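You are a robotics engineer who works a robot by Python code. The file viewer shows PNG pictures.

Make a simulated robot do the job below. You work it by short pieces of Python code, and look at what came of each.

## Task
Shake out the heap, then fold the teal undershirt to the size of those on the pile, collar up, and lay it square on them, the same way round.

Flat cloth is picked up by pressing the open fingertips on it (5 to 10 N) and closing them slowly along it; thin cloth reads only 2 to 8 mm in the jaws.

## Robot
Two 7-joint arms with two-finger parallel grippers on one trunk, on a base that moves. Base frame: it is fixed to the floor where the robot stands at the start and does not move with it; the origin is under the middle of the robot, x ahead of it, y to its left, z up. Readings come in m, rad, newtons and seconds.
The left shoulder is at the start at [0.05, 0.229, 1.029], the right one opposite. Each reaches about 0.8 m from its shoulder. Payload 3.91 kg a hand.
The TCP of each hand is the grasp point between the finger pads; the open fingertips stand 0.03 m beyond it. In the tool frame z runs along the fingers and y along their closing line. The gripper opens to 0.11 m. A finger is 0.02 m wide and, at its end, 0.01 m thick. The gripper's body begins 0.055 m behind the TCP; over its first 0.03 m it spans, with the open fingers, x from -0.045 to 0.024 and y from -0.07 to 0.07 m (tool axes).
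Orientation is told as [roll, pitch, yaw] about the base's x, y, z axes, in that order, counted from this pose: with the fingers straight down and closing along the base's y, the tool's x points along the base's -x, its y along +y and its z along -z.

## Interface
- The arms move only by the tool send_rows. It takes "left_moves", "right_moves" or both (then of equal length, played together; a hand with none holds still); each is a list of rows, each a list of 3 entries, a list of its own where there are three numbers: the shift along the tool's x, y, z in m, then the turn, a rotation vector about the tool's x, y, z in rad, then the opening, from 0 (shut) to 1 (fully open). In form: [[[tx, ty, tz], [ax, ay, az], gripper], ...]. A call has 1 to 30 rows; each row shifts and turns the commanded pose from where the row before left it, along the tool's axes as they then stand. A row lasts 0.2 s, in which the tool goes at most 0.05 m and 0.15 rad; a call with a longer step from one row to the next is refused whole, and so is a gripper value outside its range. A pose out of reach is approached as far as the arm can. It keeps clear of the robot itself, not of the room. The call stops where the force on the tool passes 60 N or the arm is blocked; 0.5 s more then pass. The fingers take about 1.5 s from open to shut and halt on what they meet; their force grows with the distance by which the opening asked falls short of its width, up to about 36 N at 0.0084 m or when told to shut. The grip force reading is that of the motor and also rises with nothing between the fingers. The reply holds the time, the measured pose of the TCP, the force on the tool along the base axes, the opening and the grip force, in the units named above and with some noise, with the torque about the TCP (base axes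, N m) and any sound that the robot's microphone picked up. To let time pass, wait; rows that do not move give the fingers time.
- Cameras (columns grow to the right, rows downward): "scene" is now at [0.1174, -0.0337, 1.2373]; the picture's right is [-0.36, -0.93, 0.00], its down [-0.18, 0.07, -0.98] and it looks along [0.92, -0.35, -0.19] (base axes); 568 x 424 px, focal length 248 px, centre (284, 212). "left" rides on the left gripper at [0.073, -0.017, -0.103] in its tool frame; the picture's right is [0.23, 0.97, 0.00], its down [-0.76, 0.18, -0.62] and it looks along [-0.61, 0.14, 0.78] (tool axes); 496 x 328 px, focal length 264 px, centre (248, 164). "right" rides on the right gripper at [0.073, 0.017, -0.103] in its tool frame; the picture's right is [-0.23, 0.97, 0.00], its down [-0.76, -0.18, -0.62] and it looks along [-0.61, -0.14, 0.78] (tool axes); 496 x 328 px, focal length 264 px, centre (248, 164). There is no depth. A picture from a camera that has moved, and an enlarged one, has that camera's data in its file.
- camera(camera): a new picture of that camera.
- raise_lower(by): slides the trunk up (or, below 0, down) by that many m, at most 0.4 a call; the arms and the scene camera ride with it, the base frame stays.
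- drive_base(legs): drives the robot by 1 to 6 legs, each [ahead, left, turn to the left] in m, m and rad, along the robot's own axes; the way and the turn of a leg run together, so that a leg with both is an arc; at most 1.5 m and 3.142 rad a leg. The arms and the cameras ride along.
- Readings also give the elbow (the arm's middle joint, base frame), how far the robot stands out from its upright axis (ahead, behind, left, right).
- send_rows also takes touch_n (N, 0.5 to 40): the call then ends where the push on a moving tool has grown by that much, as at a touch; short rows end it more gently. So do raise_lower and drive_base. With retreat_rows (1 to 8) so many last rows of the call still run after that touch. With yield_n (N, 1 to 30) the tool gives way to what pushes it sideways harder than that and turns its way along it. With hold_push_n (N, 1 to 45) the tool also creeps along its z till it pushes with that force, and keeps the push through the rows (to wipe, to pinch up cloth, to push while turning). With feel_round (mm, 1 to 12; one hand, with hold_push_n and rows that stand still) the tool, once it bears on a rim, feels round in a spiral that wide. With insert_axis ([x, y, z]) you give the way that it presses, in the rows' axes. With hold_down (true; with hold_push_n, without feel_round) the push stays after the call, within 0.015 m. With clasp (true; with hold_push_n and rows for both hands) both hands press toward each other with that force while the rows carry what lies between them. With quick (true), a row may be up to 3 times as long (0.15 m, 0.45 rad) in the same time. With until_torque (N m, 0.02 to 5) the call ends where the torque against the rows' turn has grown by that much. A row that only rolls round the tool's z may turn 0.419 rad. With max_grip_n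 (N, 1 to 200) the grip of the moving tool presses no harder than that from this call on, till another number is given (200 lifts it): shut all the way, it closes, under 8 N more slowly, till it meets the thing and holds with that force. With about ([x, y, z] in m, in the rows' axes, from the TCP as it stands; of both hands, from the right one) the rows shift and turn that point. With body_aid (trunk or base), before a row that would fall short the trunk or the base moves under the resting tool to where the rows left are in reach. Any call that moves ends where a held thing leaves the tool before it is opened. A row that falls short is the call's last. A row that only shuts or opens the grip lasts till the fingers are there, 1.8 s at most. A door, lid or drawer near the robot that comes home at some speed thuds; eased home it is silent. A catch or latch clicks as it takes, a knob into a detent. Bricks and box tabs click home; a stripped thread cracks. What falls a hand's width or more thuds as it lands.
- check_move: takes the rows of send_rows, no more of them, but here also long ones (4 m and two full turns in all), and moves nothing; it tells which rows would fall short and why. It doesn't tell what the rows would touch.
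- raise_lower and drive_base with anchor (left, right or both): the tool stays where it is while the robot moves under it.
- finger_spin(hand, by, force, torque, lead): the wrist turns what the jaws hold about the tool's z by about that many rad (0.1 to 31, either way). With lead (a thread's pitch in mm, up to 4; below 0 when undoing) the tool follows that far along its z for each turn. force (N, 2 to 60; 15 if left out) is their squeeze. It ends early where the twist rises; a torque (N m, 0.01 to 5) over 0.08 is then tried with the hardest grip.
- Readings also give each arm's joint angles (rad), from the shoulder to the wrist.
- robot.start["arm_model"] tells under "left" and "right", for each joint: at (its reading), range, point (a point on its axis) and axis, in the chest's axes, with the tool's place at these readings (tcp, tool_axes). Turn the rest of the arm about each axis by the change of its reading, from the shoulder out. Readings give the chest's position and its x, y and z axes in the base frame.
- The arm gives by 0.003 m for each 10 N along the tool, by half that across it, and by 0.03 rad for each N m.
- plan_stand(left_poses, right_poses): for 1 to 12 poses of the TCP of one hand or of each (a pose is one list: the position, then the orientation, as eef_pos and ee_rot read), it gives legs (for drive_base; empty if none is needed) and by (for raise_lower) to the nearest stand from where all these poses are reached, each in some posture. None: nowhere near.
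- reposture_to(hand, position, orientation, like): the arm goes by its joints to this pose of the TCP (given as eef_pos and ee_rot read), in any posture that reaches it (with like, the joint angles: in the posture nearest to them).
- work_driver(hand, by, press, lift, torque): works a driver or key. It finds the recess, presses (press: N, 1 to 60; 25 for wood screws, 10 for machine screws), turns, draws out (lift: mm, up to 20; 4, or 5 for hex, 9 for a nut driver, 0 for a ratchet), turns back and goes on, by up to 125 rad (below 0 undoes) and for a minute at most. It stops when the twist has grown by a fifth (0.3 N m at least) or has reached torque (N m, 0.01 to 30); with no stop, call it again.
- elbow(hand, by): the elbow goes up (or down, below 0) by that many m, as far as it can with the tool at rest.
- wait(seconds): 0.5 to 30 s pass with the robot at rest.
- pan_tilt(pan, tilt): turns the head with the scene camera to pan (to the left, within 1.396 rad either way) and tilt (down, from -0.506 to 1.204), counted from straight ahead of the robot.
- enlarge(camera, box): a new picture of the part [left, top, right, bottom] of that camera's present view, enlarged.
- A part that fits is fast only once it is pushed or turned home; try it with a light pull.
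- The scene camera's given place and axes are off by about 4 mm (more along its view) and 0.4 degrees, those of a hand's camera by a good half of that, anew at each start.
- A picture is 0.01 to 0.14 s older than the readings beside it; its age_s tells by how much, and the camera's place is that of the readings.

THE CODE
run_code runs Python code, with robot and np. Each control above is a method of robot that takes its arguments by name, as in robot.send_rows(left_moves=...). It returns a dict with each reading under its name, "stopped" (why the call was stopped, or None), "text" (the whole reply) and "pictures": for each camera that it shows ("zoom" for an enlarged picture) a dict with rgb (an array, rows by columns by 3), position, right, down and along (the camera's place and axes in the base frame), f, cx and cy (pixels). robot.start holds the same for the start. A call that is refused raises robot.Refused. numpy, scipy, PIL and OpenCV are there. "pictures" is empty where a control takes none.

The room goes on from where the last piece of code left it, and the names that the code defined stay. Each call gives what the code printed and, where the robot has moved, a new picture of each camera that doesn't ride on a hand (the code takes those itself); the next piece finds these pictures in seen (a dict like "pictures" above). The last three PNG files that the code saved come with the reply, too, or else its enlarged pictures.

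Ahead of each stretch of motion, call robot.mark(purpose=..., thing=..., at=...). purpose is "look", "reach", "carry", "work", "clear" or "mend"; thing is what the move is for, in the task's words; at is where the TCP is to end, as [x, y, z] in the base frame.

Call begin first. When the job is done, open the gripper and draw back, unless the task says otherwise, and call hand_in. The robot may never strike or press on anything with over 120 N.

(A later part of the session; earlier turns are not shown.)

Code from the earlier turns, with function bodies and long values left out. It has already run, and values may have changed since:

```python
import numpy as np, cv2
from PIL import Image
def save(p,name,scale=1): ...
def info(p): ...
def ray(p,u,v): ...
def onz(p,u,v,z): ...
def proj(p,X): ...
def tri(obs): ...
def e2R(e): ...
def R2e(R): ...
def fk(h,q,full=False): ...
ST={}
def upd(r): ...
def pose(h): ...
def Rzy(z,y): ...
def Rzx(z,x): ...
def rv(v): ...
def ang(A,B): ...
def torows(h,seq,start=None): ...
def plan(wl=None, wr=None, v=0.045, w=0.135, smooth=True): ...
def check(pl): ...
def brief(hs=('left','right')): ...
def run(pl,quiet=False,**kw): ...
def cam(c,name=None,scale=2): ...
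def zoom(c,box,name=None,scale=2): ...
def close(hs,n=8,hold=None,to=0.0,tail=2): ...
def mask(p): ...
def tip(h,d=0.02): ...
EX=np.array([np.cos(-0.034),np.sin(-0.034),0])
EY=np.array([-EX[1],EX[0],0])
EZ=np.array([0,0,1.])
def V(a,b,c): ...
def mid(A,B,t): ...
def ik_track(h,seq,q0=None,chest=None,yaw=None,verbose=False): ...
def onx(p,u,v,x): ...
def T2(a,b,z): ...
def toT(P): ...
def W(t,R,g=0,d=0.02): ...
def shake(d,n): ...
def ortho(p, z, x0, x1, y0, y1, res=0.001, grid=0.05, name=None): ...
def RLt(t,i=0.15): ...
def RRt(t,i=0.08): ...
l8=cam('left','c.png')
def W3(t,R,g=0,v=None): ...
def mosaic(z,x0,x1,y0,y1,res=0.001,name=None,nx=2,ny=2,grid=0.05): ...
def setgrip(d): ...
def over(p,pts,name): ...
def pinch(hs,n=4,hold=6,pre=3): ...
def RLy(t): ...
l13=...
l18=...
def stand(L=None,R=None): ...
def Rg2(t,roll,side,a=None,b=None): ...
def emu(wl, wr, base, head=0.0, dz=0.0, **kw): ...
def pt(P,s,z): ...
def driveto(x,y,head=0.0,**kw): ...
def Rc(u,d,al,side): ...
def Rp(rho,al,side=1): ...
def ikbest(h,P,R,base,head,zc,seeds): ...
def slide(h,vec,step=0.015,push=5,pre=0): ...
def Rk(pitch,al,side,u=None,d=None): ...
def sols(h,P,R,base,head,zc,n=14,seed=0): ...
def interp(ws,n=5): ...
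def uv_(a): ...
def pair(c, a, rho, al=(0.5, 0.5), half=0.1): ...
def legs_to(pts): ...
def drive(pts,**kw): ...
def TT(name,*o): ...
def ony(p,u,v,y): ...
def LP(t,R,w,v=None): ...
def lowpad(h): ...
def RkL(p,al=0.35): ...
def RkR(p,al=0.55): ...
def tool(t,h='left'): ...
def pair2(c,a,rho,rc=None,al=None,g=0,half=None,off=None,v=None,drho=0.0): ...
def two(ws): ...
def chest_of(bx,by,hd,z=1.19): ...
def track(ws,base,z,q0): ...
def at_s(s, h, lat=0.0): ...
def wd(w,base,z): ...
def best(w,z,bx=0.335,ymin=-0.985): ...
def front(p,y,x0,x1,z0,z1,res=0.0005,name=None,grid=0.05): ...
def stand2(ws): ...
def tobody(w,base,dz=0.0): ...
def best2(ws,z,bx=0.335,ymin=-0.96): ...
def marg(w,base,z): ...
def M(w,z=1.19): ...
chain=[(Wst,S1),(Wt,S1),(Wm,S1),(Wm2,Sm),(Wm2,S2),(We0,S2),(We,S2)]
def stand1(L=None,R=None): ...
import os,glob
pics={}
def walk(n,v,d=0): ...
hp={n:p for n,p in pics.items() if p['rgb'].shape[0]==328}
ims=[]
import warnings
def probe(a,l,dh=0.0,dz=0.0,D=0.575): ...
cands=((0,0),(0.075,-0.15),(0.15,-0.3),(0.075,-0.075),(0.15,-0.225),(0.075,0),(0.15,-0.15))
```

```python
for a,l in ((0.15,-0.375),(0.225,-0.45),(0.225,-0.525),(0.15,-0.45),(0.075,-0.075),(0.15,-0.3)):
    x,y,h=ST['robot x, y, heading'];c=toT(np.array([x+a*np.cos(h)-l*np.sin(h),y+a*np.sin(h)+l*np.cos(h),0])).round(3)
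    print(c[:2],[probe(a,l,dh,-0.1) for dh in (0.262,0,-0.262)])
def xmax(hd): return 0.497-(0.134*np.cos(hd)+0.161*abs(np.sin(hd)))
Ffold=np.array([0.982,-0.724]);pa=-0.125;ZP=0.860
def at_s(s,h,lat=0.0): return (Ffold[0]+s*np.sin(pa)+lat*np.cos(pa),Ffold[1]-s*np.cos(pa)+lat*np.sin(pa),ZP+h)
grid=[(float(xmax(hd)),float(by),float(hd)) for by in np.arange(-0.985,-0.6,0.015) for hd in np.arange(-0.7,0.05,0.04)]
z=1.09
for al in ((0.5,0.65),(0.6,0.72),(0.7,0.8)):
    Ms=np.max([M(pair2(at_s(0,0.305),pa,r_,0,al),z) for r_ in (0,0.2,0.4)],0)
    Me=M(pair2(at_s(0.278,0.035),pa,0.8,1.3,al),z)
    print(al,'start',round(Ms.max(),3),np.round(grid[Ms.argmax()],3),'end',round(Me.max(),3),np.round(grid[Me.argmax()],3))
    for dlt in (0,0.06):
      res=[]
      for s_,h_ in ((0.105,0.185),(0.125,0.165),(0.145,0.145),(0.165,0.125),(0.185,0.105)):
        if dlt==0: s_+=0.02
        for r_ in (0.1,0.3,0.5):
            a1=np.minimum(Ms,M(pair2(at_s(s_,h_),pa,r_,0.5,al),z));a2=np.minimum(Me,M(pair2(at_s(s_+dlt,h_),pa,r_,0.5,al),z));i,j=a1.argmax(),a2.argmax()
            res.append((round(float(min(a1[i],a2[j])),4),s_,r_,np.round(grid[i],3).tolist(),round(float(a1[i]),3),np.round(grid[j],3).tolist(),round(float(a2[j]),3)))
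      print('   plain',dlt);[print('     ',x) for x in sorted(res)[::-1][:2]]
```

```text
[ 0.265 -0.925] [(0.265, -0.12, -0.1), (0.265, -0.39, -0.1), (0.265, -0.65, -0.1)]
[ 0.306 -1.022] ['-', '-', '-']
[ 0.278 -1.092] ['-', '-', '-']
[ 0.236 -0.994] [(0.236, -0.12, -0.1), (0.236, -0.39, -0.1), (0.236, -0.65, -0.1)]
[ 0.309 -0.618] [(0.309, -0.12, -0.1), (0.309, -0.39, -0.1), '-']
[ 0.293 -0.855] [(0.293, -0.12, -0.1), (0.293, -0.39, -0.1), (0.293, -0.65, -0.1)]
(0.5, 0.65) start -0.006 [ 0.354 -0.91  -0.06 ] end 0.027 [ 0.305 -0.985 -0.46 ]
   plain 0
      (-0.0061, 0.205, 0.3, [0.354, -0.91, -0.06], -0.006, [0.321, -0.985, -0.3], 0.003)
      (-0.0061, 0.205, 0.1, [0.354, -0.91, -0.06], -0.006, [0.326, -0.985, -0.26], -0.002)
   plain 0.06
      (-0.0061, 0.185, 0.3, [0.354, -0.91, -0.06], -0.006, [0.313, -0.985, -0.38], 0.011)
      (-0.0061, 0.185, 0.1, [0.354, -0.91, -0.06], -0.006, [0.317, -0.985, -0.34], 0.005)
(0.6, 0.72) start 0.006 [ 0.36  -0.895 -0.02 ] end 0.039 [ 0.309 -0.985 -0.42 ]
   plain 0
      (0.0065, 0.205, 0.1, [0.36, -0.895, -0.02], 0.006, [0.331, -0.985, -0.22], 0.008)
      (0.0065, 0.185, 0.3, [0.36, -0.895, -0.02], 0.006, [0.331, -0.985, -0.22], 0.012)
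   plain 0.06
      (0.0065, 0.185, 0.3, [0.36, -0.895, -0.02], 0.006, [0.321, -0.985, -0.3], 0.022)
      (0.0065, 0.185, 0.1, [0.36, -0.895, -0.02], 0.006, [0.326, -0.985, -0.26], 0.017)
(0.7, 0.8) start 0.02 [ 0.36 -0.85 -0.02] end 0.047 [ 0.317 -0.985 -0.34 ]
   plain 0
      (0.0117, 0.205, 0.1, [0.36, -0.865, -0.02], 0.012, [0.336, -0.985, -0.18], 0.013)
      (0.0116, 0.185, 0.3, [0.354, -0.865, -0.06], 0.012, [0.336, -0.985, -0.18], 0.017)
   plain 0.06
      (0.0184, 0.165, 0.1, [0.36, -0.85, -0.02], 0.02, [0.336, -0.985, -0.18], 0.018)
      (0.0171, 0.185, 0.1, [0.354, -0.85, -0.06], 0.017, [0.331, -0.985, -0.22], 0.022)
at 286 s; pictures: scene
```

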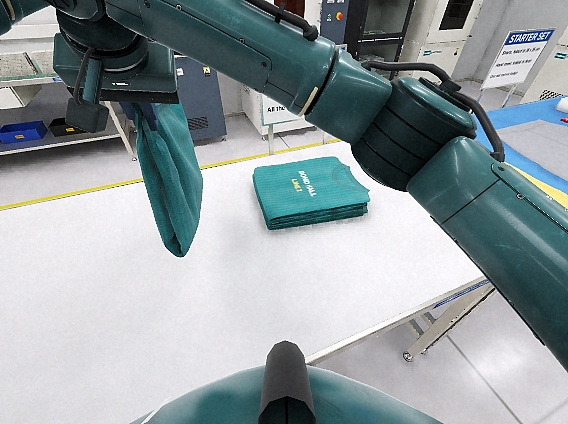

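```python
def segd(p0,p1,q0,q1):
    # least distance between segments, broadcast over leading axes (sampled)
    t=np.linspace(0,1,7)[:,None];A=p0[...,None,:]*(1-t)+p1[...,None,:]*t;d=(q1-q0)[...,None,:]
    s=np.clip(((A-q0[...,None,:])*d).sum(-1)/(d*d).sum(-1),0,1);return np.linalg.norm(A-q0[...,None,:]-s[...,None]*d,axis=-1).min(-1)
def marg2(w,G,z):
    G=np.array(G);ya=G[:,2]-0.034;C=np.outer(G[:,0],EX)+np.outer(G[:,1],EY)+z*EZ;F=np.c_[np.cos(ya),np.sin(ya),0*ya];Lf=np.c_[-np.sin(ya),np.cos(ya),0*ya]
    out=[];E={}
    for e,s in zip(w,(1,-1)):
        S=C+0.05*F+0.229*s*Lf;Wr=e[0]-e[1][:,2]*0.19;v=Wr-S;D0=np.linalg.norm(v,axis=1);D=np.minimum(D0,0.611);n=v/D0[:,None]
        t=(0.3106**2-0.3007**2+D*D)/(2*D);r_=np.sqrt(np.maximum(0,0.3106**2-t*t));ny=(n*Lf).sum(1)*s
        lat=-ny*t-r_*np.sqrt(np.maximum(0,1-ny**2));out.append(np.minimum(0.611-D0,(0.106-lat)*0.35))
        o=s*Lf-n*ny[:,None];o/=np.linalg.norm(o,axis=1)[:,None];E[s]=(S,S+n*t[:,None]+o*r_[:,None],np.broadcast_to(Wr,S.shape),np.broadcast_to(e[0]-e[1][:,2]*0.06,S.shape))
    cl=np.minimum.reduce([segd(E[1][i],E[1][i+1],E[-1][2],E[-1][3]) for i in (0,1)]+[segd(E[1][1],E[1][2],E[-1][1],E[-1][2])])
    return np.minimum(np.minimum(out[0],out[1]),(cl-0.125)*0.35),out,cl
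print('reference',[[np.round(x,3) for x in marg2(w,[b],1.19)[1:]] for w,b in chain])
def P2(s_,h_,rl,rr,al): return pair2(at_s(s_,h_),pa,rr,0.5*min(1,s_/0.14),al,drho=rl-rr)
grid=[(float(xmax(hd)),float(by),float(hd)) for by in np.arange(-0.98,-0.45,0.015) for hd in np.arange(-0.8,0.05,0.04)]
gridH=[(x-0.045,y,h) for x,y,h in grid]
for al in ((0.5,0.65),(0.6,0.72),(0.7,0.8)):
    for rl,rr in ((0,0),(-0.3,0.3),(-0.5,0.5),(-0.1,0.5)):
        a=marg2(P2(0,0.305,rl,rr,al),grid,1.09)[0];b=marg2(P2(0,0.305,rl,rr,al),gridH,1.19)[0]
        print(al,rl,rr,round(a.max(),3),np.round(grid[a.argmax()],2),'| high',round(b.max(),3),np.round(gridH[b.argmax()],2))
```

```text
reference [[array([[ 0.05 ],
       [-0.002]]), array([0.109])], [array([[0.051],
       [0.018]]), array([0.126])], [array([[0.01 ],
       [0.055]]), array([0.123])], [array([[0.064],
       [0.031]]), array([0.146])], [array([[0.097],
       [0.006]]), array([0.15])], [array([[0.065],
       [0.031]]), array([0.147])], [array([[0.017],
       [0.047]]), array([0.133])]]
(0.5, 0.65) 0 0 -0.024 [ 0.31 -0.69 -0.4 ] | high -0.026 [ 0.27 -0.71 -0.4 ]
(0.5, 0.65) -0.3 0.3 -0.003 [ 0.3  -0.68 -0.48] | high -0.008 [ 0.27 -0.72 -0.4 ]
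(0.5, 0.65) -0.5 0.5 0.008 [ 0.31 -0.71 -0.44] | high -0.0 [ 0.26 -0.71 -0.44]
(0.5, 0.65) -0.1 0.5 -0.005 [ 0.3  -0.69 -0.52] | high -0.007 [ 0.27 -0.78 -0.36]
(0.6, 0.72) 0 0 -0.018 [ 0.3  -0.59 -0.6 ] | high -0.019 [ 0.26 -0.63 -0.52]
(0.6, 0.72) -0.3 0.3 0.007 [ 0.3  -0.63 -0.52] | high 0.004 [ 0.27 -0.69 -0.4 ]
(0.6, 0.72) -0.5 0.5 0.02 [ 0.3  -0.65 -0.48] | high 0.014 [ 0.27 -0.72 -0.36]
(0.6, 0.72) -0.1 0.5 0.002 [ 0.3  -0.66 -0.56] | high 0.002 [ 0.26 -0.71 -0.44]
(0.7, 0.8) 0 0 -0.012 [ 0.3  -0.63 -0.56] | high -0.014 [ 0.26 -0.66 -0.48]
(0.7, 0.8) -0.3 0.3 0.008 [ 0.3  -0.59 -0.6 ] | high 0.007 [ 0.26 -0.63 -0.48]
(0.7, 0.8) -0.5 0.5 0.02 [ 0.3  -0.57 -0.6 ] | high 0.019 [ 0.26 -0.6  -0.52]
(0.7, 0.8) -0.1 0.5 0.005 [ 0.29 -0.6  -0.64] | high 0.005 [ 0.26 -0.65 -0.52]
at 286 s; pictures: none, as the robot has not moved
```

```python
def MM(w,z=1.09,G=None):
    m,o,cl=marg2(w,grid if G is None else G,z);return np.minimum(np.minimum(o[0],o[1]),(cl-0.108)*0.35)
grid=[(float(xmax(hd)),float(by),float(hd)) for by in np.arange(-0.98,-0.6,0.015) for hd in np.arange(-0.7,-0.05,0.04)]
for al in ((0.5,0.62),(0.6,0.7)):
    print(al)
    St={(rl,rr):MM(P2(0.085,0.255,rl,rr,al)) for rl,rr in ((0,0.2),(-0.15,0.35),(-0.25,0.45))}
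    print(' start',[(k,round(m.max(),3),np.round(grid[m.argmax()],2).tolist()) for k,m in St.items()])
    En={(rl,rr):MM(P2(0.278,0.035,rl,rr,al)) for rl,rr in ((0.6,0.9),(0.8,1.0))}
    print(' end',[(k,round(m.max(),3),np.round(grid[m.argmax()],2).tolist()) for k,m in En.items()])
    Ms=St[(-0.15,0.35)];Me=En[(0.6,0.9)]
    for dlt in (0,0.06):
      res=[]
      for s_,h_ in ((0.125,0.165),(0.145,0.145),(0.165,0.125),(0.185,0.105)):
        if dlt==0: s_+=0.02
        for rl,rr in ((0,0.4),(0.1,0.6),(0.25,0.7)):
            a1=np.minimum(Ms,MM(P2(s_,h_,rl,rr,al)));a2=np.minimum(Me,MM(P2(s_+dlt,h_,rl,rr,al)));i,j=a1.argmax(),a2.argmax()
            res.append((round(float(min(a1[i],a2[j])),4),s_,(rl,rr),np.round(grid[i],3).tolist(),round(float(a1[i]),3),np.round(grid[j],3).tolist(),round(float(a2[j]),3)))
      print('   plain',dlt);[print('     ',x) for x in sorted(res)[::-1][:2]]
```

```text
(0.5, 0.62)
 start [((0, 0.2), np.float64(-0.002), [0.31, -0.77, -0.46]), ((-0.15, 0.35), np.float64(0.011), [0.31, -0.75, -0.46]), ((-0.25, 0.45), np.float64(0.017), [0.31, -0.75, -0.46])]
 end [((0.6, 0.9), np.float64(0.016), [0.29, -0.94, -0.66]), ((0.8, 1.0), np.float64(0.009), [0.29, -0.98, -0.66])]
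   plain 0
      (0.009, 0.185, (0, 0.4), [0.309, -0.785, -0.42], 0.01, [0.326, -0.98, -0.26], 0.009)
      (0.009, 0.16499999999999998, (0.1, 0.6), [0.313, -0.8, -0.38], 0.009, [0.321, -0.98, -0.3], 0.01)
   plain 0.06
      (0.0105, 0.185, (0, 0.4), [0.309, -0.785, -0.42], 0.011, [0.302, -0.935, -0.5], 0.012)
      (0.0105, 0.165, (0.1, 0.6), [0.309, -0.785, -0.42], 0.011, [0.305, -0.965, -0.46], 0.013)
(0.6, 0.7)
 start [((0, 0.2), np.float64(0.004), [0.3, -0.69, -0.58]), ((-0.15, 0.35), np.float64(0.014), [0.3, -0.71, -0.54]), ((-0.25, 0.45), np.float64(0.02), [0.3, -0.66, -0.58])]
 end [((0.6, 0.9), np.float64(0.014), [0.29, -0.92, -0.7]), ((0.8, 1.0), np.float64(0.009), [0.29, -0.95, -0.7])]
   plain 0
      (0.0118, 0.205, (0.25, 0.7), [0.317, -0.83, -0.34], 0.012, [0.297, -0.905, -0.58], 0.012)
      (0.0114, 0.205, (0.1, 0.6), [0.309, -0.785, -0.42], 0.013, [0.305, -0.95, -0.46], 0.011)
   plain 0.06
      (0.0125, 0.185, (0.25, 0.7), [0.313, -0.8, -0.38], 0.013, [0.294, -0.92, -0.62], 0.013)
      (0.0125, 0.185, (0.1, 0.6), [0.309, -0.77, -0.42], 0.013, [0.294, -0.905, -0.62], 0.012)
at 286 s; pictures: none, as the robot has not moved
```

```python
al=(0.52,0.64)
G1=[(0.309,float(by),-0.39) for by in np.arange(-0.86,-0.7,0.01)]
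for st in ((0.06,0.25),(0.065,0.24)):
  for rl,rr in ((-0.1,0.3),(-0.2,0.4)):
    print(st,rl,rr,dict(zip([round(g[1],2) for g in G1[::2]],MM(P2(*st,rl,rr,al),G=G1).round(3)[::2].tolist())))
Me=MM(P2(0.278,0.035,0.6,0.9,al))
for s_,h_ in ((0.165,0.13),(0.18,0.115),(0.195,0.10)):
    for rl,rr in ((0,0.45),(0.1,0.6),(0.2,0.6)):
        m1=MM(P2(s_,h_,rl,rr,al),G=[(0.309,-0.78,-0.39)])[0];o=[]
        for dlt in (0,0.03):
            a2=np.minimum(Me,MM(P2(s_+dlt,h_,rl,rr,al)));o.append((round(float(a2.max()),3),np.round(grid[a2.argmax()],3).tolist()))
        print(s_,rl,rr,round(m1,3),o)
```

```text
(0.06, 0.25) -0.1 0.3 {-0.86: -0.02, -0.84: -0.013, -0.82: -0.006, -0.8: 0.001, -0.78: 0.006, -0.76: 0.005, -0.74: 0.003, -0.72: -0.003, -0.7: -0.011}
(0.06, 0.25) -0.2 0.4 {-0.86: -0.013, -0.84: -0.006, -0.82: 0.0, -0.8: 0.007, -0.78: 0.013, -0.76: 0.014, -0.74: 0.01, -0.72: 0.003, -0.7: -0.005}
(0.065, 0.24) -0.1 0.3 {-0.86: -0.017, -0.84: -0.01, -0.82: -0.004, -0.8: 0.003, -0.78: 0.008, -0.76: 0.007, -0.74: 0.005, -0.72: -0.001, -0.7: -0.009}
(0.065, 0.24) -0.2 0.4 {-0.86: -0.01, -0.84: -0.004, -0.82: 0.003, -0.8: 0.009, -0.78: 0.015, -0.76: 0.015, -0.74: 0.012, -0.72: 0.005, -0.7: -0.003}
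0.165 0 0.45 0.012 [(0.009, [0.326, -0.98, -0.26]), (0.01, [0.317, -0.965, -0.34])]
0.165 0.1 0.6 0.004 [(0.01, [0.317, -0.965, -0.34]), (0.011, [0.302, -0.92, -0.5])]
0.165 0.2 0.6 -0.003 [(0.01, [0.317, -0.965, -0.34]), (0.011, [0.302, -0.92, -0.5])]
0.18 0 0.45 0.008 [(0.01, [0.321, -0.98, -0.3]), (0.011, [0.309, -0.95, -0.42])]
0.18 0.1 0.6 -0.0 [(0.011, [0.317, -0.98, -0.34]), (0.012, [0.302, -0.935, -0.5])]
0.18 0.2 0.6 -0.008 [(0.011, [0.317, -0.98, -0.34]), (0.012, [0.302, -0.935, -0.5])]
0.195 0 0.45 0.003 [(0.01, [0.317, -0.965, -0.34]), (0.012, [0.309, -0.965, -0.42])]
0.195 0.1 0.6 -0.005 [(0.011, [0.302, -0.92, -0.5]), (0.013, [0.305, -0.965, -0.46])]
0.195 0.2 0.6 -0.014 [(0.011, [0.302, -0.92, -0.5]), (0.013, [0.305, -0.965, -0.46])]
at 286 s; pictures: none, as the robot has not moved
```

```python
A2=(0.52,0.64)
S1=(0.309,-0.775,-0.39);S2=(0.314,-0.970,-0.35);Sm=tuple((np.array(S1)+S2)/2)
Wst=P2(0.062,0.245,-0.2,0.38,A2);Wt=P2(0.115,0.185,-0.1,0.42,A2);Wm=P2(0.175,0.12,0.0,0.48,A2);We0=P2(0.235,0.07,0.35,0.7,A2);We=P2(0.278,0.035,0.6,0.9,A2)
chain=[(Wst,S1),(Wt,S1),(Wm,S1),(Wm,Sm),(Wm,S2),(We0,S2),(We,S2)]
print([[np.round(x,3).ravel().tolist() for x in marg2(w,[b],1.09)[1:]] for w,b in chain])
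ws=[tobody(w,b,-0.1) for w,b in chain]
pl=plan(*two(ws),v=0.04,w=0.13);check(pl)
for h in pl:
    o=ik_track(h,pl[h]);print(h);[print(x[0].round(2),round(x[1],3),round(x[2],3)) for x in o[::3]+o[-1:]]
print([toT(e[0]).round(3) for e in ws[0]])
```

```text
[[[0.022, 0.014], [0.148]], [[0.022, 0.036], [0.159]], [[0.007, 0.058], [0.158]], [[0.049, 0.034], [0.166]], [[0.078, 0.006], [0.161]], [[0.055, 0.037], [0.153]], [[0.021, 0.058], [0.138]]]
20 rows: every row is in reach
left
[ 2.05  0.32 -1.96  0.65  1.77 -1.41 -2.59] 0.0 0.0
[ 2.02  0.38 -1.9   0.69  1.81 -1.27 -2.55] 0.0 0.0
[ 1.9   0.21 -1.97  0.65  1.74 -1.19 -2.43] 0.0 0.0
[ 1.84  0.14 -2.01  0.61  1.7  -1.17 -2.4 ] 0.0 0.0
[ 1.96  0.49 -2.05  1.06  1.64 -1.11 -2.34] 0.0 0.0
[ 1.99  0.55 -2.11  1.14  1.57 -1.14 -2.35] 0.0 0.0
[ 1.83  0.16 -2.23  0.88  1.46 -1.28 -2.29] 0.0 0.0
[ 1.73  0.   -2.27  0.68  1.44 -1.34 -2.35] 0.0 0.0
right
[ 1.72 -0.31 -1.09  1.11  1.02 -1.58  1.13] 0.0 0.0
[ 1.62 -0.21 -1.04  1.21  1.   -1.46  1.17] 0.0 0.0
[ 1.4   0.03 -1.08  1.49  0.95 -1.37  1.19] 0.0 0.0
[ 1.3   0.12 -1.1   1.57  0.91 -1.3   1.2 ] 0.0 0.0
[ 1.34 -0.15 -1.17  1.43  0.79 -1.33  1.37] 0.0 0.0
[ 1.31 -0.23 -1.2   1.38  0.73 -1.27  1.45] 0.0 0.0
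[ 1.05  0.08 -1.17  1.64  0.68 -1.    1.45] 0.0 0.0
[ 0.96  0.17 -1.14  1.68  0.71 -0.86  1.43] 0.0 0.0
[array([ 1.018, -0.535,  1.233]), array([ 0.815, -0.523,  1.224])]
at 286 s; pictures: scene
```

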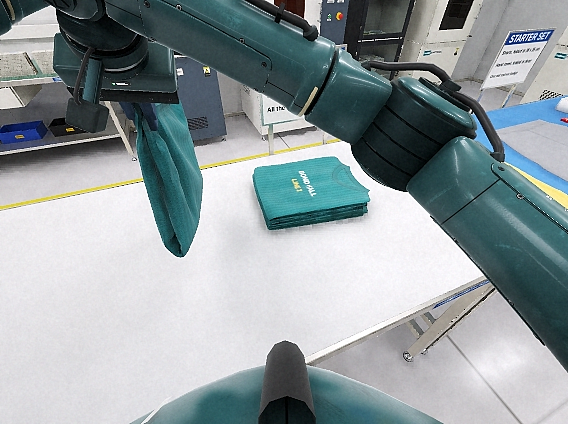

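```python
pl=plan([ws[0][0]],[ws[0][1]],v=0.015,w=0.07)
robot.mark(purpose='carry',thing='folded teal undershirt (onto the pile)',at=[float(x) for x in Wst[0][0]])
r=run(pl,quiet=True)
r=upd(robot.raise_lower(by=-0.1));brief()
print(toT(tip('left',0.03)).round(3),toT(tip('right',0.03)).round(3))
ps_=cam('scene','s.png');pl_=cam('left','l.png');pr_=cam('right','r.png')
```

```text
["left joints allow a turn about the tool's z of: [0.349, -5.585]", "right joints allow a turn about the tool's z of: [1.92, -4.189]"]
left [0.999, -0.569, 1.134] z [0.47, -0.25, -0.85] y [-0.15, -0.97, 0.2] F [-0.3, 0.2, -0.6] w 0.009 35.1 q [2.03, 0.4, -1.88, 0.67, 1.83, -1.27, -2.57] el [0.67, -0.36, 1.21]
right [0.796, -0.55, 1.125] z [0.64, 0.2, -0.74] y [0.14, 0.92, 0.37] F [0.3, 0.1, -0.3] w 0.0072 31.9 q [1.66, -0.25, -1.04, 1.16, 1.0, -1.46, 1.17] el [0.51, -0.8, 1.13]
t 289.5 stop None chest [0.2498, -0.5317, 1.0897] base [0.2495, -0.5296, -0.421]
[ 1.032 -0.542  1.109] [ 0.833 -0.516  1.102]
at 290 s; pictures: scene, s.png, l.png, r.png
```

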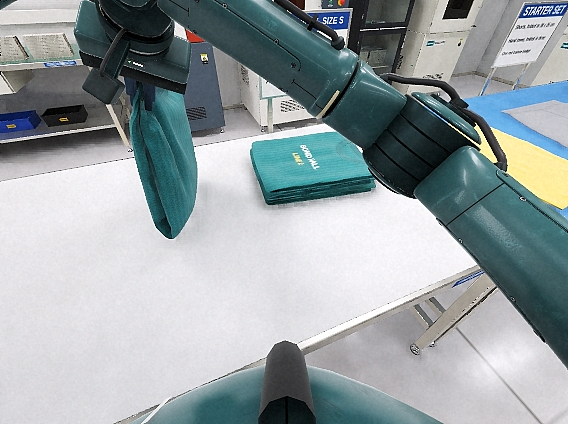

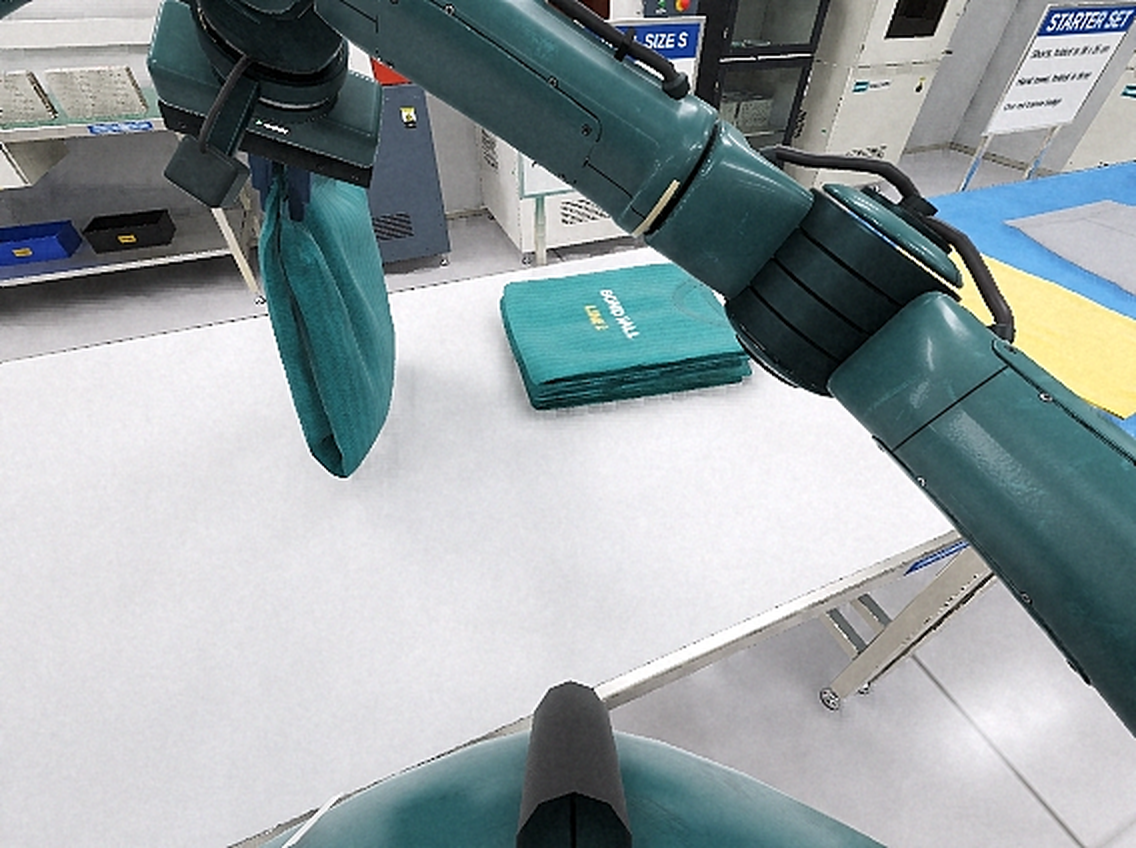

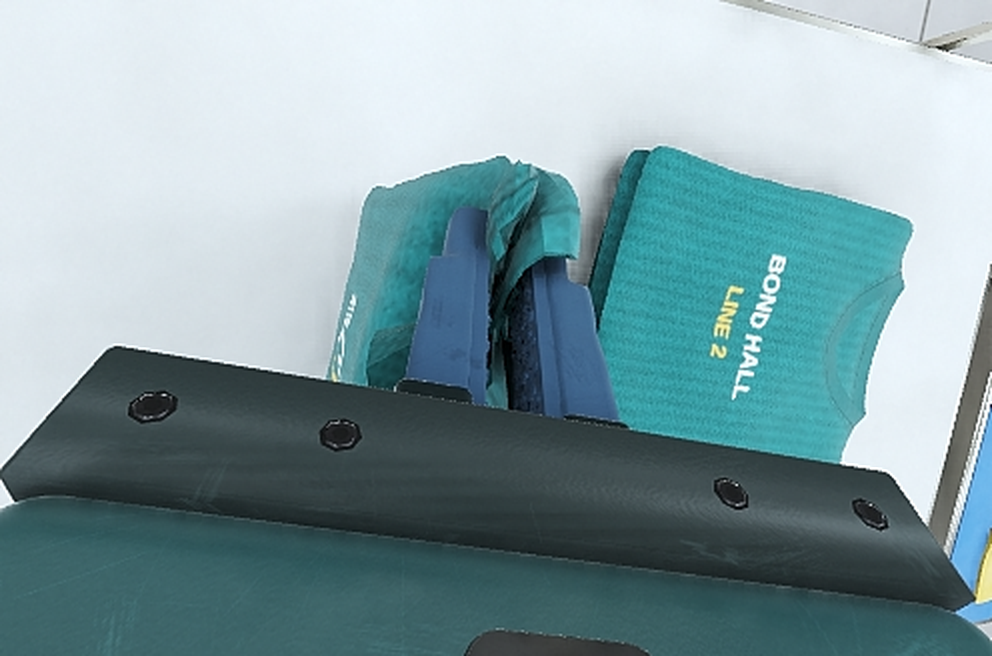

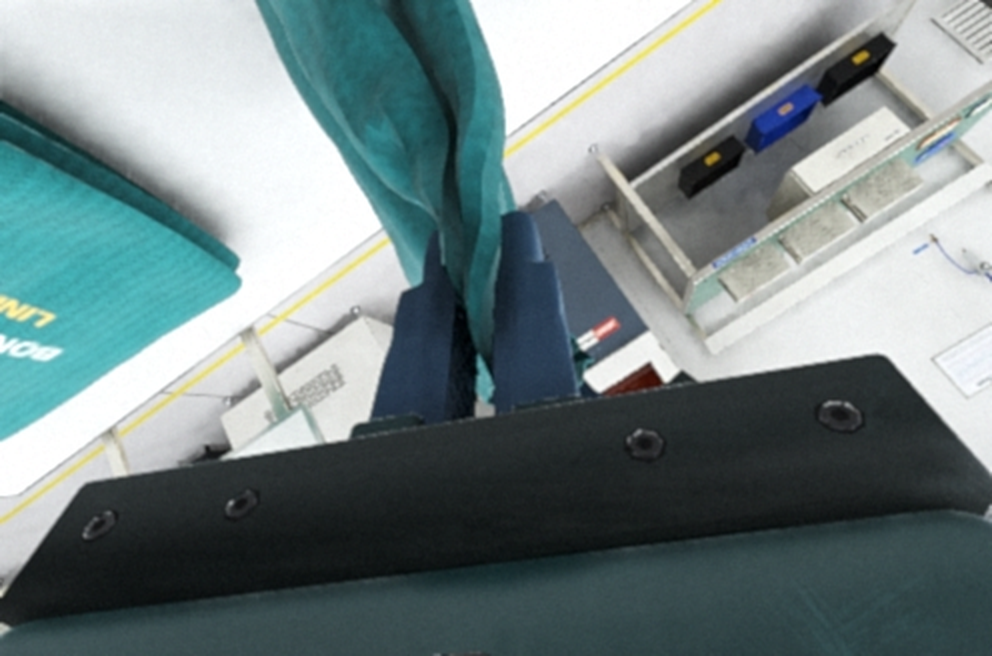

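```python
zb=zoom('scene',[100,80,280,250],'zb.png')
for z in (0.815,0.825,0.835):
    print(z,'near',toT(onz(ps_,343/2,476/2,z)).round(3),'far(left cam)',toT(onz(pl_,375/2,188/2,z)).round(3),'far(scene)',toT(onz(ps_,394/2,360/2,z)).round(3))
print('pile',[toT(onz(pl_,u/2,v/2,0.857)).round(3).tolist()[:2] for u,v in [(655,148),(910,220),(903,290),(865,418)]],'lower',toT(onz(pl_,632/2,152/2,0.835)).round(3))
o=ortho(pl_,0.858,0.78,1.2,-1.12,-0.45,0.0007,0.05,'o.png')
for a,l in ((0.075,-0.075),(0.15,-0.3),(0.15,-0.225)): print(probe(a,l,0,0))
```

```text
0.815 near [ 0.818 -0.466  0.815] far(left cam) [ 1.061 -0.533  0.815] far(scene) [ 1.028 -0.551  0.815]
0.825 near [ 0.808 -0.468  0.825] far(left cam) [ 1.06  -0.532  0.825] far(scene) [ 1.013 -0.551  0.825]
0.835 near [ 0.797 -0.471  0.835] far(left cam) [ 1.06  -0.531  0.835] far(scene) [ 0.997 -0.552  0.835]
pile [[1.113, -0.754], [1.081, -1.065], [1.009, -1.077], [0.868, -1.062]] lower [ 1.112 -0.746  0.835]
(0.309, -0.39, 0.0)
(0.293, -0.39, 0.0)
-
at 290 s; pictures: scene, zb.png, o.png
```

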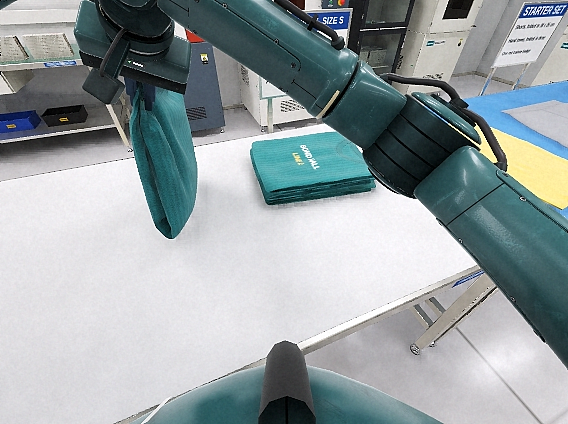

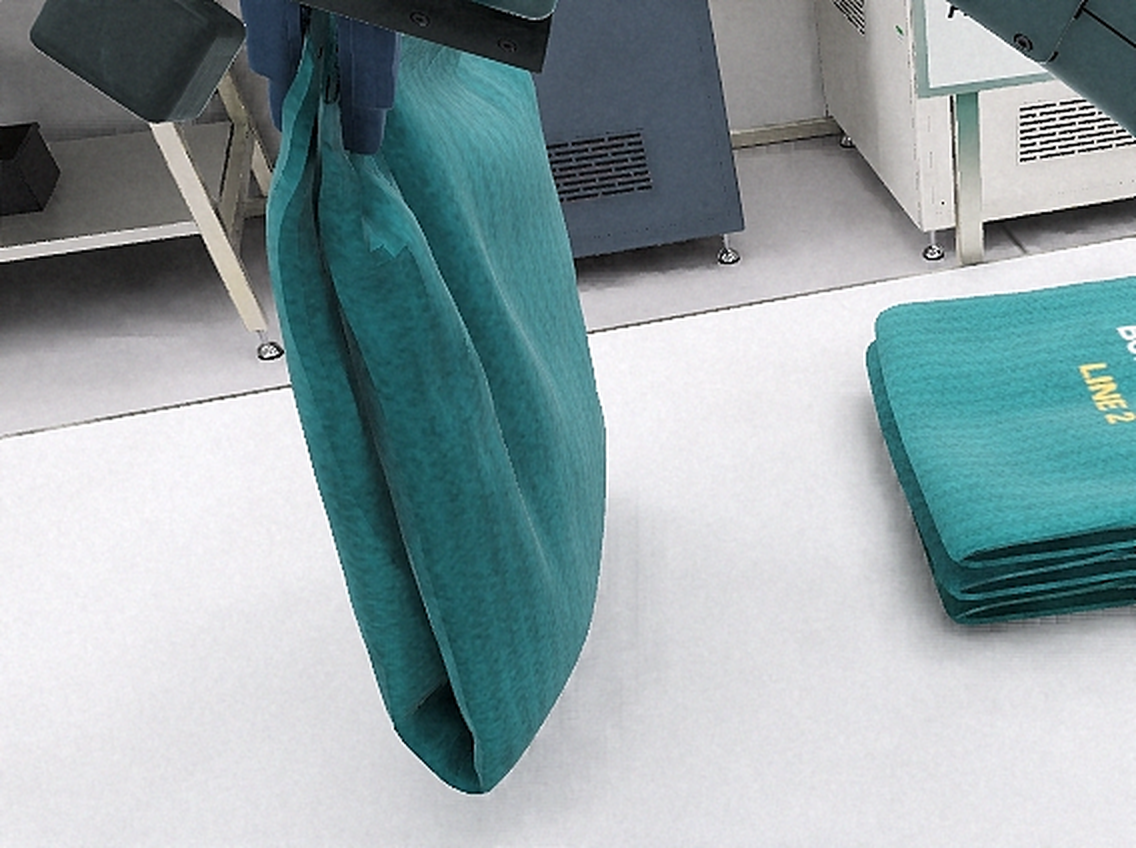

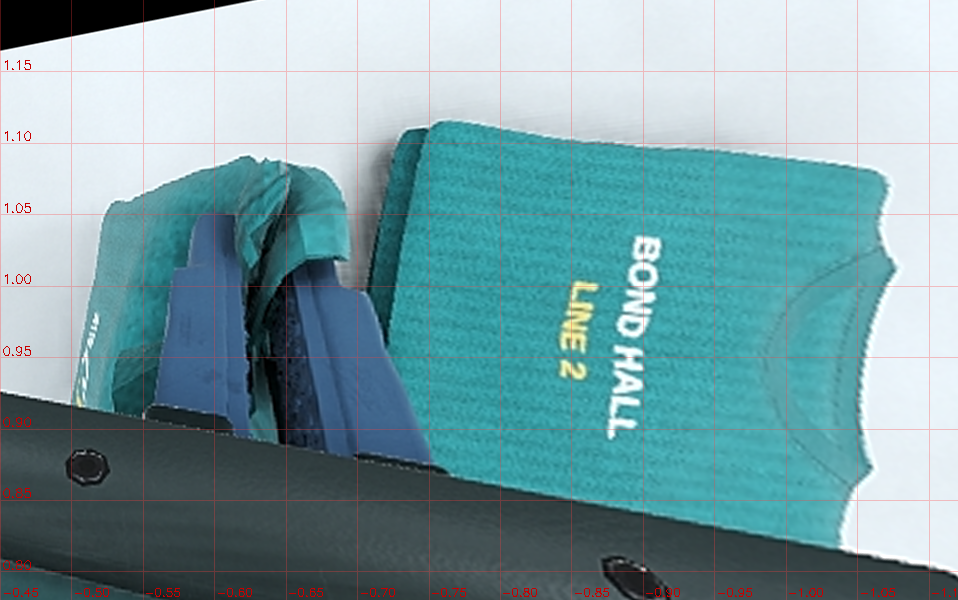

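```python
r=drive([(0.307,-0.65,-0.387),(0.307,-0.775,-0.387)]);brief()
print(toT(tip('left',0.03)).round(3),toT(tip('right',0.03)).round(3))
ps_=cam('scene','s.png');pl_=cam('left','l.png');pr_=cam('right','r.png')
```

```text
[[0.085, -0.105, 0.0], [0.047, -0.116, 0.0]] -> [ 0.308 -0.775] -0.391 None t 293.1
left [1.031, -0.829, 1.133] z [0.47, -0.25, -0.85] y [-0.16, -0.97, 0.2] F [-0.3, -0.1, -0.7] w 0.009 34.3 q [2.03, 0.4, -1.88, 0.68, 1.83, -1.27, -2.57] el [0.7, -0.61, 1.21]
right [0.828, -0.809, 1.124] z [0.64, 0.2, -0.74] y [0.15, 0.92, 0.37] F [0.2, 0.3, -0.3] w 0.0072 31.8 q [1.65, -0.25, -1.04, 1.16, 1.0, -1.47, 1.17] el [0.54, -1.05, 1.12]
t 293.1 stop None chest [0.2817, -0.7881, 1.0898] base [0.2811, -0.7852, -0.425]
[ 1.073 -0.8    1.108] [ 0.874 -0.774  1.102]
at 294 s; pictures: scene, s.png, l.png, r.png
```

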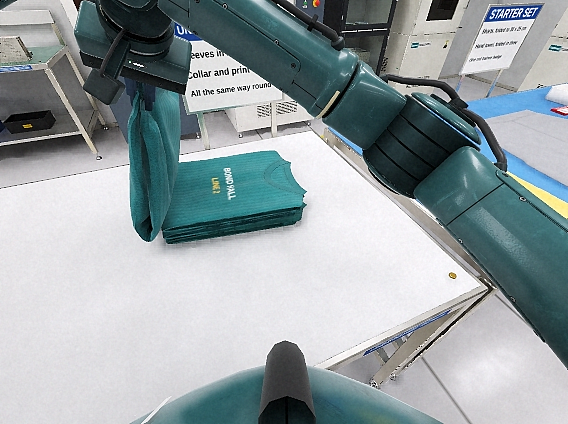

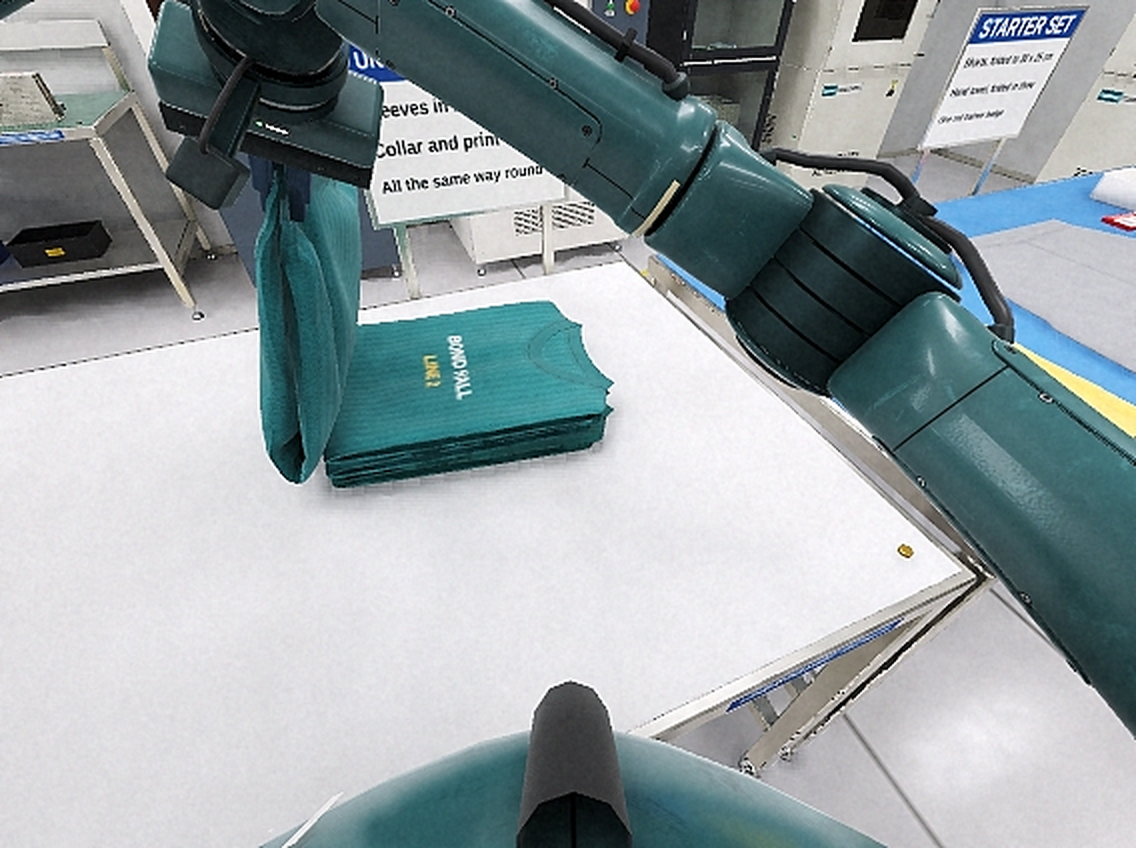

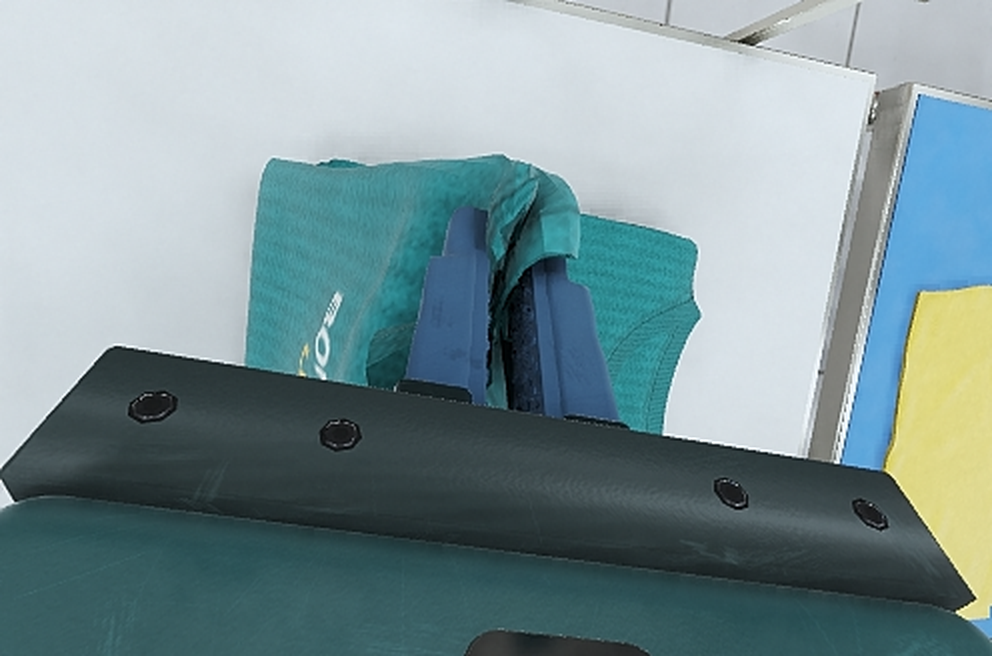

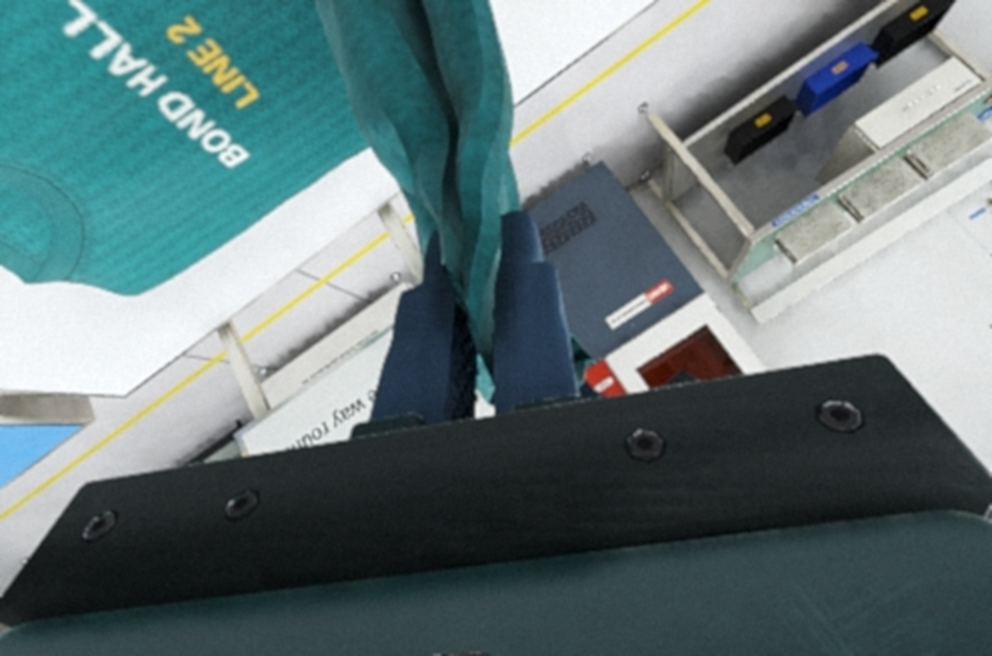

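```python
zb=zoom('scene',[110,130,320,270],'zb.png');zc=zoom('scene',[430,258,476,292],'zc.png')
B=onz(ps_,905/2,551/2,0.804);print('thing',toT(B).round(3))
for n,p in pics.items():
    if p['rgb'].shape[0]==424:
        X=B-np.array(p['position'])
        if X@np.array(p['along'])>0:
            uv=proj(p,B)
            if 0<uv[0]<568 and 0<uv[1]<424: print(n,uv.round(0),round(p['f']/np.linalg.norm(X)),np.round(p['position'],2))
print('near bottom',[toT(onz(ps_,298/2,483/2,z)).round(3) for z in (0.825,0.835)],'far',toT(onz(pl_,272/2,160/2,0.84)).round(3))
print('pile',[toT(onz(pl_,u/2,v/2,0.857)).round(3).tolist()[:2] for u,v in [(696,243),(701,315)]],[toT(onz(ps_,u/2,v/2,0.857)).round(3).tolist()[:2] for u,v in [(326,455),(606,410),(552,302)]])
```

```text
thing [ 0.546 -1.248  0.804]
seen.scene [494. 254.] 279 [ 0.35 -0.58  1.35]
s15 [434.  92.] 119 [0.38 0.75 1.35]
ps_ [494. 254.] 279 [ 0.35 -0.58  1.35]
ze [438.  14.] 986 [ 0.35 -0.58  1.35]
near bottom [array([ 0.857, -0.679,  0.825]), array([ 0.846, -0.682,  0.835])] far [ 1.112 -0.719  0.84 ]
pile [[1.079, -1.067], [1.015, -1.083]] [[0.854, -0.718], [0.807, -1.029], [1.07, -1.061]]
at 294 s; pictures: zb.png, zc.png
```

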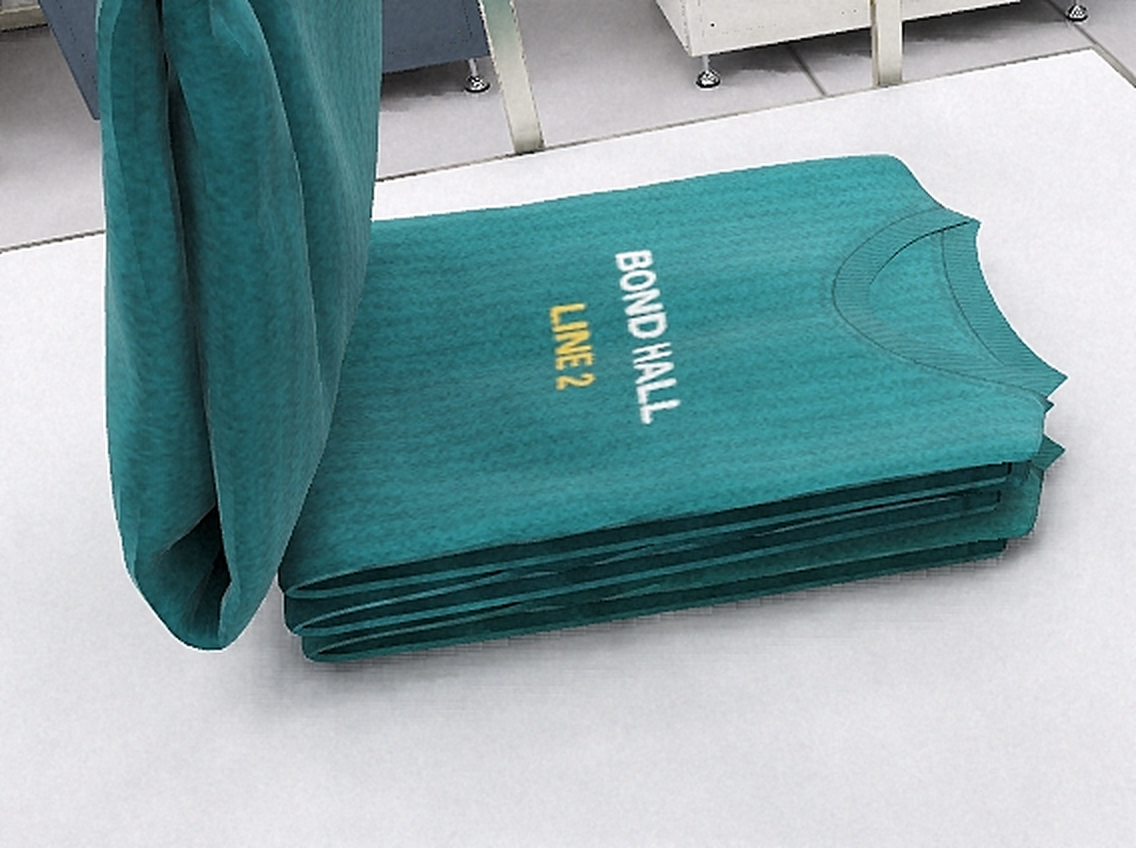

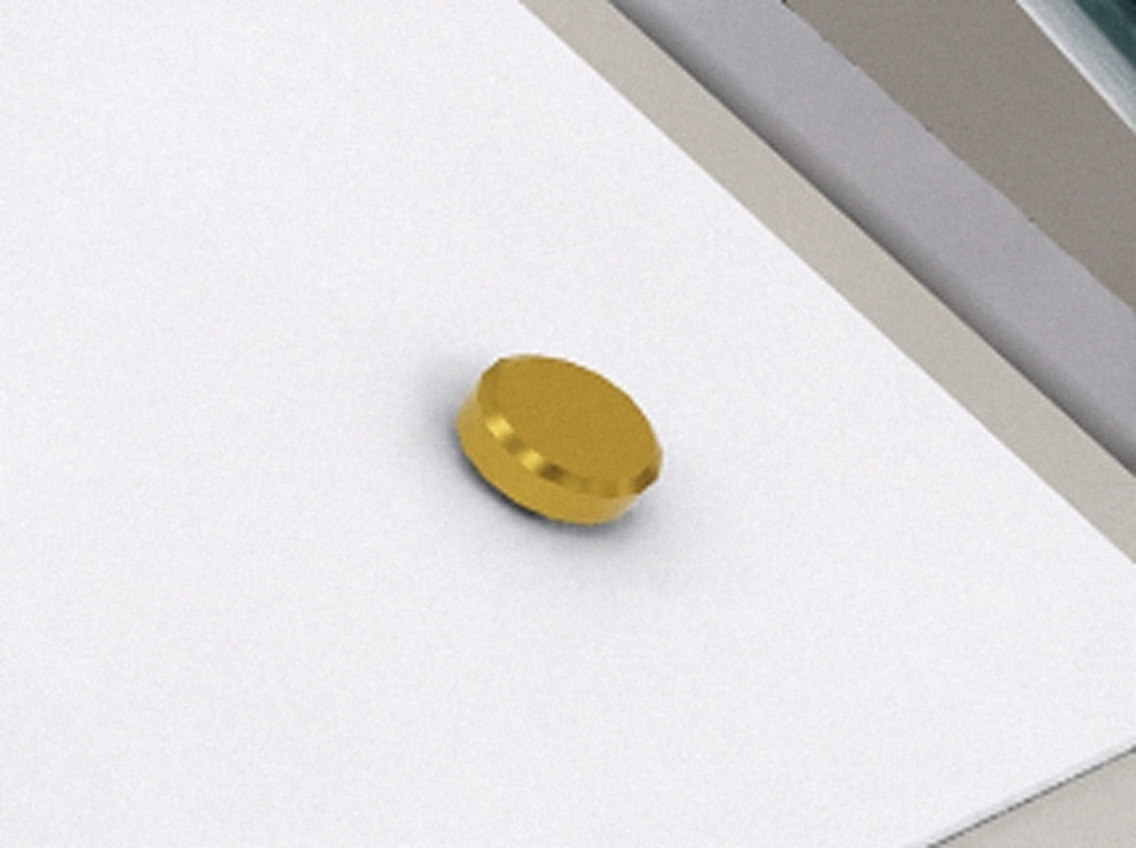

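```python
Ffold=np.array([0.983,-0.728])
wsq=[P2(0.11,0.205,-0.15,0.42,A2),P2(0.148,0.16,-0.08,0.46,A2),P2(0.172,0.122,-0.02,0.48,A2)]
b=ST['robot x, y, heading'];bt=toT(np.array([b[0],b[1],0]));Snow=(bt[0],bt[1],b[2]+0.034)
print([[np.round(x,3).ravel().tolist() for x in marg2(w,[Snow],1.09)[1:]] for w in wsq])
pl=plan(*two(wsq),v=0.015,w=0.07);t=check(pl)['text']
if 'every row' in t:
    robot.mark(purpose='carry',thing='folded teal undershirt (lay it on the pile)',at=[float(x) for x in pl['left'][-1][0]])
    r=run(pl)
    print(toT(tip('left',0.03)).round(3),toT(tip('right',0.03)).round(3))
ps_=cam('scene','s.png');pl_=cam('left','l.png');zb=zoom('scene',[110,130,320,270],'zb.png')
```

```text
[[[0.018, 0.034], [0.158]], [[0.012, 0.049], [0.161]], [[0.005, 0.058], [0.158]]]
14 rows: every row is in reach
["left joints allow a turn about the tool's z of: [0.524, -5.411]", "right joints allow a turn about the tool's z of: [2.269, -4.363]"]
left [1.014, -0.945, 1.011] z [0.49, -0.1, -0.87] y [-0.16, -0.99, 0.02] F [-0.3, 0.0, -0.6] w 0.009 34.7 q [1.79, 0.04, -1.92, 0.43, 1.68, -1.2, -2.47] el [0.7, -0.73, 1.15]
right [0.812, -0.922, 1.0] z [0.65, 0.27, -0.71] y [0.14, 0.88, 0.46] F [-0.4, 0.4, 0.3] w 0.0072 31.5 q [1.3, 0.16, -1.08, 1.57, 0.94, -1.3, 1.15] el [0.49, -1.17, 1.01]
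t 297.0 stop None chest [0.2816, -0.7881, 1.0893] base [0.281, -0.7856, -0.425]
[ 1.06  -0.913  0.985] [ 0.862 -0.885  0.979]
at 298 s; pictures: scene, s.png, l.png, zb.png
```

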